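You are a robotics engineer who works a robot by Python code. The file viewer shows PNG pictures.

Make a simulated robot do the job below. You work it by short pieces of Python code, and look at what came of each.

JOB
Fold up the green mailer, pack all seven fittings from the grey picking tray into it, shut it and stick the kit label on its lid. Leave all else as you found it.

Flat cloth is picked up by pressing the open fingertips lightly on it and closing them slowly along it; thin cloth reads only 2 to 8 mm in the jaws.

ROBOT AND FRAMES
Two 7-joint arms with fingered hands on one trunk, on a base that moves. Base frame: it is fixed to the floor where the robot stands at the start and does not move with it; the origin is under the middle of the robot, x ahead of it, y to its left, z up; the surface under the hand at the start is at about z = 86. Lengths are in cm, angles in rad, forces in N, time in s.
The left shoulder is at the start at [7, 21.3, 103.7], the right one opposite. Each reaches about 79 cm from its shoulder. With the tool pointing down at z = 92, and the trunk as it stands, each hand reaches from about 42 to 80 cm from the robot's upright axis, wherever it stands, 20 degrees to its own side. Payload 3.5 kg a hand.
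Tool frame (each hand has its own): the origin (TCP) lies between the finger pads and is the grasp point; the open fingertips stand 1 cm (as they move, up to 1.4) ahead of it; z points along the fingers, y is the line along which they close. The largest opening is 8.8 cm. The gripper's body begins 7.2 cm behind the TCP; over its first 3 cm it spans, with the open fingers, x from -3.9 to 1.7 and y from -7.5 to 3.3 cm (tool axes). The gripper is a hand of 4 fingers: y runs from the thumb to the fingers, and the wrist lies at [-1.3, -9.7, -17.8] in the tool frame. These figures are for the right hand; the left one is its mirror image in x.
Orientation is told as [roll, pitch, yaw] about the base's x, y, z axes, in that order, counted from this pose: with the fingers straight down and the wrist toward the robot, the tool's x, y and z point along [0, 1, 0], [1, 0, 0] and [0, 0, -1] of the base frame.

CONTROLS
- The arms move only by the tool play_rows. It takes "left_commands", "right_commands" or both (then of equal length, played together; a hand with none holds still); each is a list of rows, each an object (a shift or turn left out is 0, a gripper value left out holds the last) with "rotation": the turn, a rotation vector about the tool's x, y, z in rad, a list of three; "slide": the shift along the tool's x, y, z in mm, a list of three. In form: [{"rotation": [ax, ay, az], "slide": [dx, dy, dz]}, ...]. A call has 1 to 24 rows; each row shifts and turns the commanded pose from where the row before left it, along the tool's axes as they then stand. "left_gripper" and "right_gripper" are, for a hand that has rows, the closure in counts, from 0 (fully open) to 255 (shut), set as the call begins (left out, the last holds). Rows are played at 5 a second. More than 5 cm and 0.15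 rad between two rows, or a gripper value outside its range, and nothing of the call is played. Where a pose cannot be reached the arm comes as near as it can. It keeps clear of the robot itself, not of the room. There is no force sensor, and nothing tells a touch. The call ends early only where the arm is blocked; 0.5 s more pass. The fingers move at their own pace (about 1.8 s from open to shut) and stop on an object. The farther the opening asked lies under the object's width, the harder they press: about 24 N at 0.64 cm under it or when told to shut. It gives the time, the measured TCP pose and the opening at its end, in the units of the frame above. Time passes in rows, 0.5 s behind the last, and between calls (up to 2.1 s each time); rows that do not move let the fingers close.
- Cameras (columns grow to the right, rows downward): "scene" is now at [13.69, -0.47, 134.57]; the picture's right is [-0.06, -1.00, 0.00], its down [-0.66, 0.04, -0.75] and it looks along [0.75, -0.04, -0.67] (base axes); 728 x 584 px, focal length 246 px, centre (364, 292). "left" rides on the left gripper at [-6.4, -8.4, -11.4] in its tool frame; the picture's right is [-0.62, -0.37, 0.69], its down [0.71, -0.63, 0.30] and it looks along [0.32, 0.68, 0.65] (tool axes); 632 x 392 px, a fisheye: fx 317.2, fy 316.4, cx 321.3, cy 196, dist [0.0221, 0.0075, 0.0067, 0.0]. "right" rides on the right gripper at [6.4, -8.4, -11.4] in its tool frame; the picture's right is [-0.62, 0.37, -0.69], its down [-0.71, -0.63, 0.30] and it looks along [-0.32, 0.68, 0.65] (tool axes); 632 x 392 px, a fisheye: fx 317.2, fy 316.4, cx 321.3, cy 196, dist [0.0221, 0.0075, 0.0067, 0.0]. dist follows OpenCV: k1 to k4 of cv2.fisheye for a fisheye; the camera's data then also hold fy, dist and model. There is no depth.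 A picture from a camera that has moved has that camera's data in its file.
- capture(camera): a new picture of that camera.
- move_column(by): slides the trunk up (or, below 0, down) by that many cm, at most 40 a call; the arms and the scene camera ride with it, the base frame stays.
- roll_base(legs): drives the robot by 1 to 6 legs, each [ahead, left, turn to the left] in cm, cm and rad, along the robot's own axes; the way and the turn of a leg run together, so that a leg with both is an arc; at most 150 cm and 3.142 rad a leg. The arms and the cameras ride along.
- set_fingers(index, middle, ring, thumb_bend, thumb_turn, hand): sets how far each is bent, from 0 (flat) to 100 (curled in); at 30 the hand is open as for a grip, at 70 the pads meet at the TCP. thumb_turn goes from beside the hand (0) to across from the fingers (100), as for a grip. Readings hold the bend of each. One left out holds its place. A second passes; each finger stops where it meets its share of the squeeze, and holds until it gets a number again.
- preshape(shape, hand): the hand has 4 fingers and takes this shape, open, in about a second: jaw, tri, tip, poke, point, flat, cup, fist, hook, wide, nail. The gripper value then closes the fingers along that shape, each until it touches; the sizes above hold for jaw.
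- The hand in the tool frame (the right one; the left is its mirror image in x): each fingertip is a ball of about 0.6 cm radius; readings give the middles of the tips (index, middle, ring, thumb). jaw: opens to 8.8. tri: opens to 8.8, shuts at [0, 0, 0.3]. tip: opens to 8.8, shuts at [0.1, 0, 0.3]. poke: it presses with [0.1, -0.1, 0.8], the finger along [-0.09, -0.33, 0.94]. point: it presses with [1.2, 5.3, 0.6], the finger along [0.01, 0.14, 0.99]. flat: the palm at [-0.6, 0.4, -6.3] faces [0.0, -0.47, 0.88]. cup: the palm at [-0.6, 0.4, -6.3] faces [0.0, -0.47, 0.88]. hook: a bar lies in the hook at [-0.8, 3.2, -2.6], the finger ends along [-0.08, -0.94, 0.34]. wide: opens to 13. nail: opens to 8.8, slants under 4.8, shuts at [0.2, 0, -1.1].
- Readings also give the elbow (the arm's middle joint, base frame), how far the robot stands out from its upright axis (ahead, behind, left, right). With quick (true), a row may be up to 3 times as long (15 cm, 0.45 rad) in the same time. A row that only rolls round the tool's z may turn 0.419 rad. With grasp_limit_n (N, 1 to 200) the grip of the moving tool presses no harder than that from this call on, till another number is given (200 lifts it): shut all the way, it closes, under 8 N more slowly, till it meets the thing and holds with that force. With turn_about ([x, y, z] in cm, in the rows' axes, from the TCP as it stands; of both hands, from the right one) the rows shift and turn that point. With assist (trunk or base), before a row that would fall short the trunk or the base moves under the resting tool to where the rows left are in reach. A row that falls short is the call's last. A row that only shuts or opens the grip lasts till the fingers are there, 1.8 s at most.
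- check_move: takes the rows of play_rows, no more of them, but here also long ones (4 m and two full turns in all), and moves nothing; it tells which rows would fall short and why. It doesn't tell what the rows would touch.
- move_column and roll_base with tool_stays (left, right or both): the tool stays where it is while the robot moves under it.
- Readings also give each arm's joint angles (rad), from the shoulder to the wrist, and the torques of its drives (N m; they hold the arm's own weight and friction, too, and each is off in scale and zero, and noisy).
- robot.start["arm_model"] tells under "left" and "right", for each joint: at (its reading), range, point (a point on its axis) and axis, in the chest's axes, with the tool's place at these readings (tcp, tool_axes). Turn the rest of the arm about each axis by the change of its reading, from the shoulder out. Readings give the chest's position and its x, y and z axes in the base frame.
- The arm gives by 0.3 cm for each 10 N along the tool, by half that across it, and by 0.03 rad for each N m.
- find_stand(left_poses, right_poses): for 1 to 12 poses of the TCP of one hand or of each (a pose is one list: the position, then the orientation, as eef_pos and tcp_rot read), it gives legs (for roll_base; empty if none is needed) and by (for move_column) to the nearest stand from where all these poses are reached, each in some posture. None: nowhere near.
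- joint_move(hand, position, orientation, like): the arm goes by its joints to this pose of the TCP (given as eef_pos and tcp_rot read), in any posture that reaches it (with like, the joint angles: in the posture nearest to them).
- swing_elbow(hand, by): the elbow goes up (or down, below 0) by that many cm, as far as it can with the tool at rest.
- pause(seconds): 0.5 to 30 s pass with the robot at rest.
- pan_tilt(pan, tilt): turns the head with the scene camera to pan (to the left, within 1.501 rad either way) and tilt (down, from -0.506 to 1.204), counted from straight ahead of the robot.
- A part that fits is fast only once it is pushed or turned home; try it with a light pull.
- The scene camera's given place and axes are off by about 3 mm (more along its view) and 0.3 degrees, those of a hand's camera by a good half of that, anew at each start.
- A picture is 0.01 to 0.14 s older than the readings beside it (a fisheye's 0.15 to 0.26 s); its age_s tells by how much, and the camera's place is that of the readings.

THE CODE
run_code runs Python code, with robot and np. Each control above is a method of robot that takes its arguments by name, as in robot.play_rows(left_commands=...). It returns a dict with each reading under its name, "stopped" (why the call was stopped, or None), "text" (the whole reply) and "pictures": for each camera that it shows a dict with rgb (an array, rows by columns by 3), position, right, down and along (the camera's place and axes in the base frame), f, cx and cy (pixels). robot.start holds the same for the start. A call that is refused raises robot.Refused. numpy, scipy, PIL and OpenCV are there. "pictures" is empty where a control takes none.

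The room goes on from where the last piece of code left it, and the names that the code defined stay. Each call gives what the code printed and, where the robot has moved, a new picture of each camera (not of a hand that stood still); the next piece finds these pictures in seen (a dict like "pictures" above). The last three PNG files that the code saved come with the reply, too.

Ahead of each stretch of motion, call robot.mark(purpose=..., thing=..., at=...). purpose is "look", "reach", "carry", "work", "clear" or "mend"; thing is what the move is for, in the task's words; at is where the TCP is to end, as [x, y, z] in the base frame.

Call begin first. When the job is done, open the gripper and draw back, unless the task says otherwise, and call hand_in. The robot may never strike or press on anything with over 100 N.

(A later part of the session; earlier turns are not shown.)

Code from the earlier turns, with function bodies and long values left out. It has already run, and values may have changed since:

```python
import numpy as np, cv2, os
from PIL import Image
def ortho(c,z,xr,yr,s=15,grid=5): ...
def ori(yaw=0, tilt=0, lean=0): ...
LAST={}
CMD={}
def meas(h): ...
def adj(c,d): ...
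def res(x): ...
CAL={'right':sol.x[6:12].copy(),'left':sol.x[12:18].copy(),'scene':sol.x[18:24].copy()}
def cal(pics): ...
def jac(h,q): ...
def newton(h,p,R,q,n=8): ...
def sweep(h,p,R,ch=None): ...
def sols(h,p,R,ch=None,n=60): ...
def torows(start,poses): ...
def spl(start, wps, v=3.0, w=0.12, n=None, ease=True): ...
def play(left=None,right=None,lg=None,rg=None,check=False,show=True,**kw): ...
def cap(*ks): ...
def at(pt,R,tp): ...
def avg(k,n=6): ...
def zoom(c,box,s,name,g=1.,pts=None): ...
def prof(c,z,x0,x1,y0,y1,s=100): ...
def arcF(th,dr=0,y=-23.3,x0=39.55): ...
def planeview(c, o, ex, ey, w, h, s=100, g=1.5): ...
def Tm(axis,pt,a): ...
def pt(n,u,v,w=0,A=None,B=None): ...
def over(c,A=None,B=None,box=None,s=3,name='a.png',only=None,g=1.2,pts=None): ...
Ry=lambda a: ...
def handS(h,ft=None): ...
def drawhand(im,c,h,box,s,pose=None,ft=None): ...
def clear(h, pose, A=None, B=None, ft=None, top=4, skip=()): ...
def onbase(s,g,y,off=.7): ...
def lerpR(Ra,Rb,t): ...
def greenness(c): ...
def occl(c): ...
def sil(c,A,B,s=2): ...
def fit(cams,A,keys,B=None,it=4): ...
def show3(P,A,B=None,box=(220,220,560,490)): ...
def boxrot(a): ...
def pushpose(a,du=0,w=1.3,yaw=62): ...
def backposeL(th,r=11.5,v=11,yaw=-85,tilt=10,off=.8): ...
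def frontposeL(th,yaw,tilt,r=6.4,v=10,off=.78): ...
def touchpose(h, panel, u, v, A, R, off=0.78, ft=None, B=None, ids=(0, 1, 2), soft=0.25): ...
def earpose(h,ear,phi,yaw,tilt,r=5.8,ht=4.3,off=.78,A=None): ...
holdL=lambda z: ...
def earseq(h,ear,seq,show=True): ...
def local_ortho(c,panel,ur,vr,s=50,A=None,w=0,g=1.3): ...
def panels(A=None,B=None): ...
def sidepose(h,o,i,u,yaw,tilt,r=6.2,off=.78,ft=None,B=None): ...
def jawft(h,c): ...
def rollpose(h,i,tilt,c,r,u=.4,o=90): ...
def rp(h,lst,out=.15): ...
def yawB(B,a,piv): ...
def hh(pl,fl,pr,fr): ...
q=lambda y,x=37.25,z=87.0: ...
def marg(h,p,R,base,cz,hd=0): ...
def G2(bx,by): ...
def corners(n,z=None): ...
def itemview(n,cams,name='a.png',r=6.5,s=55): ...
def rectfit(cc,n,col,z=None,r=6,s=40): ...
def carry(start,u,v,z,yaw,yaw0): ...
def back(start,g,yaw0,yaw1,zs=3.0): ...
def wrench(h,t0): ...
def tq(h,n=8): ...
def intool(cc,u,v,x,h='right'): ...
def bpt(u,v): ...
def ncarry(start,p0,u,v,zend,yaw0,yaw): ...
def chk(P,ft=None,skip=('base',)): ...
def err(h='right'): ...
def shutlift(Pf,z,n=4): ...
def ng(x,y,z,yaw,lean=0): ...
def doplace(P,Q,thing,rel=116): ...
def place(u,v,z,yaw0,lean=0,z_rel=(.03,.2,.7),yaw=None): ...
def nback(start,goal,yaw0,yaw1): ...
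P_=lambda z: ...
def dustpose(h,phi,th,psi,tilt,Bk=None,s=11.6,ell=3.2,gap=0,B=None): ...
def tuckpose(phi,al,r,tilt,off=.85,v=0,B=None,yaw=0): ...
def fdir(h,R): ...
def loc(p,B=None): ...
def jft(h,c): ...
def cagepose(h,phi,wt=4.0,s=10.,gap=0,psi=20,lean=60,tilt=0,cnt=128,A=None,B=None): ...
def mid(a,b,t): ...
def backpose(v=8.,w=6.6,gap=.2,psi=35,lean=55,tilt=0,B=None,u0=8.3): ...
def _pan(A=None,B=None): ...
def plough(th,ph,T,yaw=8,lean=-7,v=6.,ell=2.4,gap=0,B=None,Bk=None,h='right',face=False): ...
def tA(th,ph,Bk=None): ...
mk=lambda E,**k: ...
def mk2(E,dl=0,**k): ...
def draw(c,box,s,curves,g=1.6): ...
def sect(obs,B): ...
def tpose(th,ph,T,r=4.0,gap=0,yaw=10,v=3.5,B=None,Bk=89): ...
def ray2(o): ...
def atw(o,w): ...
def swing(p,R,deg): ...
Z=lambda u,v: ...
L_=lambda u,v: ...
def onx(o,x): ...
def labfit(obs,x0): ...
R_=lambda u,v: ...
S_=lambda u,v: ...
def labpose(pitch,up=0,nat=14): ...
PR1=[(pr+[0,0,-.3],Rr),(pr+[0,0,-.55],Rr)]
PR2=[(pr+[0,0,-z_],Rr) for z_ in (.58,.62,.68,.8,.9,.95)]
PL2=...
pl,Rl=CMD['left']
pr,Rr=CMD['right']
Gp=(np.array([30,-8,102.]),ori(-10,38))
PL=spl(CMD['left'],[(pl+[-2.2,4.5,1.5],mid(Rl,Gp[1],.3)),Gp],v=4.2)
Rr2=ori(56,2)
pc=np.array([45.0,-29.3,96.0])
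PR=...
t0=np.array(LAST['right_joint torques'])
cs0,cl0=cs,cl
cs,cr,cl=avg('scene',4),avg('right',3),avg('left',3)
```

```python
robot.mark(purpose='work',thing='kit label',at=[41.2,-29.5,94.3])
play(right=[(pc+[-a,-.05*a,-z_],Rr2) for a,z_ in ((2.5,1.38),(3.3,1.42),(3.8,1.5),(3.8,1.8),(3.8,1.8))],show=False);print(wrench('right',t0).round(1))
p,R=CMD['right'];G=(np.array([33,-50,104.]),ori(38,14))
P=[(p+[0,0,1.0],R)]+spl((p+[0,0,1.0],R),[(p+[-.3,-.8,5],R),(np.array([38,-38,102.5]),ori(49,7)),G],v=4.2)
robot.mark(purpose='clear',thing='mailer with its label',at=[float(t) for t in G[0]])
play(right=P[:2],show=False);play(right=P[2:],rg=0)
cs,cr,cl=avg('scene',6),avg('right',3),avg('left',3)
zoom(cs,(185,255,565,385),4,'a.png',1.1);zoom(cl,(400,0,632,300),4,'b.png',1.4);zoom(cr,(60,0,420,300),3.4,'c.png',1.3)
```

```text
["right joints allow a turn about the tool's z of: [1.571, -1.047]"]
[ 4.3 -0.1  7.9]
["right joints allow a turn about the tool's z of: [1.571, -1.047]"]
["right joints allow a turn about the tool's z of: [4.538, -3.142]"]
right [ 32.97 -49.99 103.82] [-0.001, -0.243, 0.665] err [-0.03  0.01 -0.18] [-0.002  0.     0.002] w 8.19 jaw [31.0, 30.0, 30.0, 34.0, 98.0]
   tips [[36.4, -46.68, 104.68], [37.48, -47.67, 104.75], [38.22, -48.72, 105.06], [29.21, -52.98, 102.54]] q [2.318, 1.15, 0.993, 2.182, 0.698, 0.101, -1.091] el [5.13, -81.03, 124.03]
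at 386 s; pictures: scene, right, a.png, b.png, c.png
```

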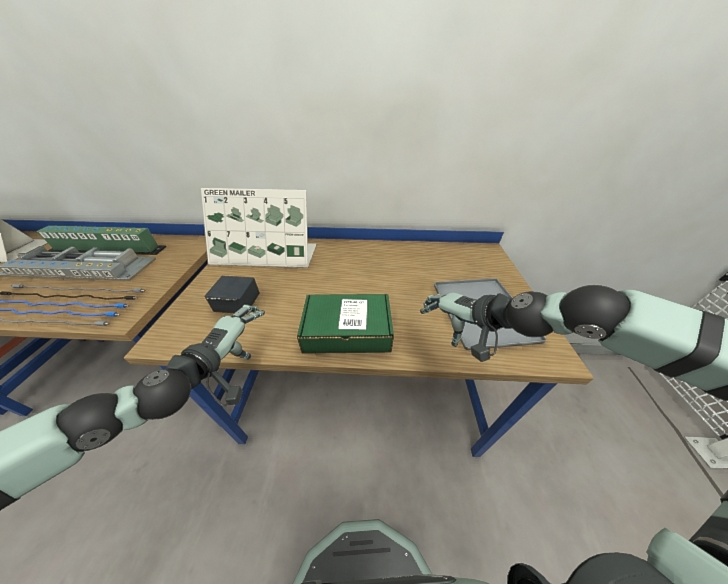

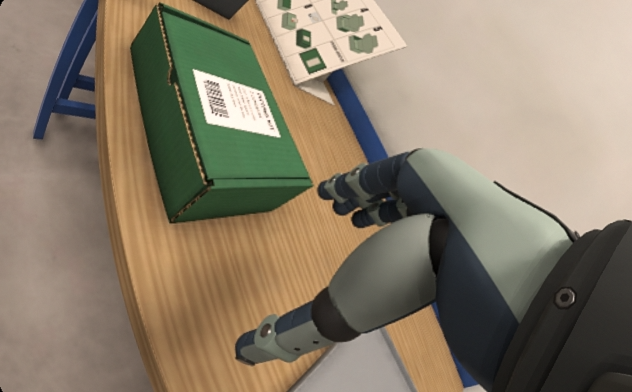

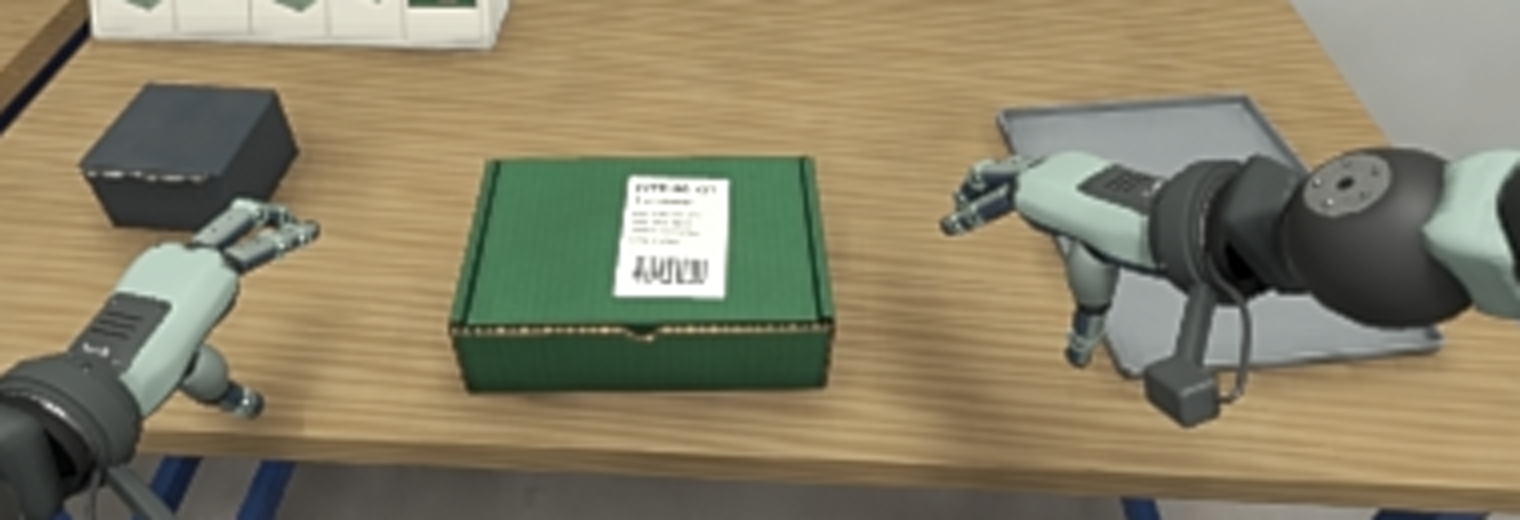

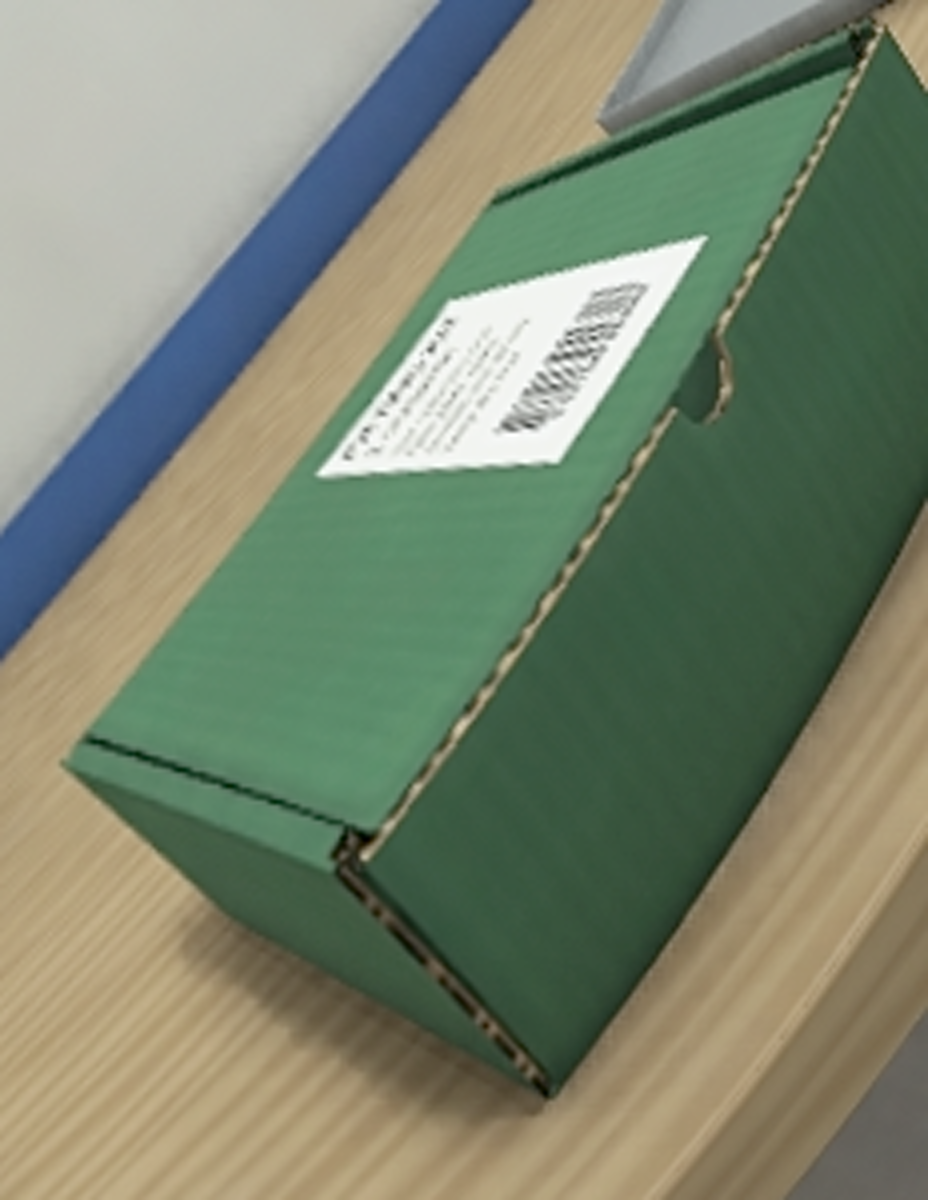

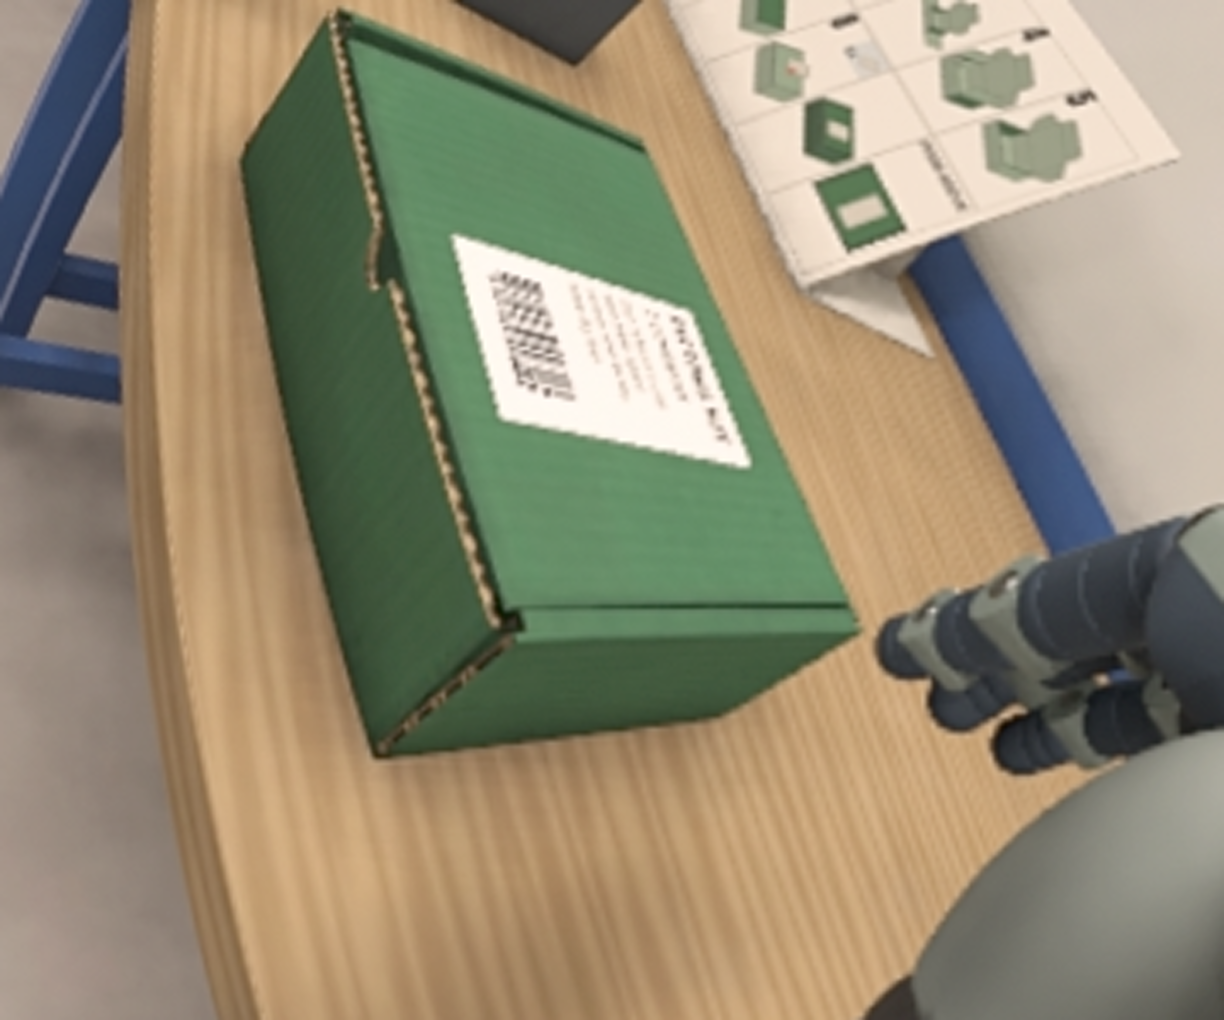

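```python
c0=adj(robot.start['pictures']['scene'],CAL['scene'])
Image.fromarray(np.vstack([ortho(k,86.3,(30,95),(-100,35),9,10) for k in (c0,cs)])).save('a.png')
```

```text
at 386 s; pictures: a.png
```

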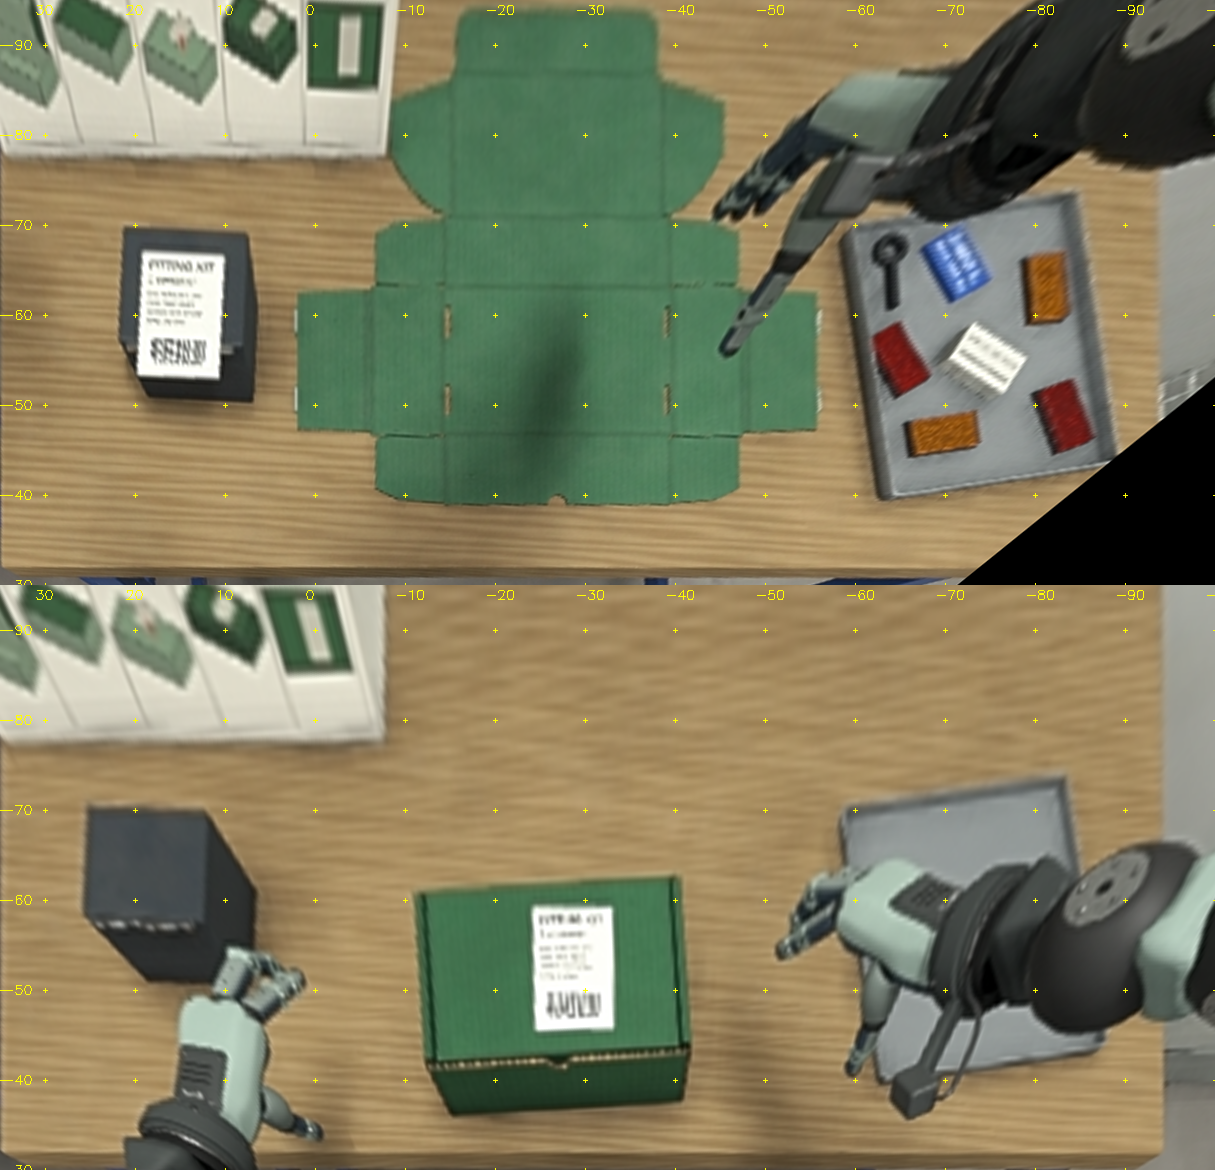

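Request:
hand_in()

```text
Handed in.
```

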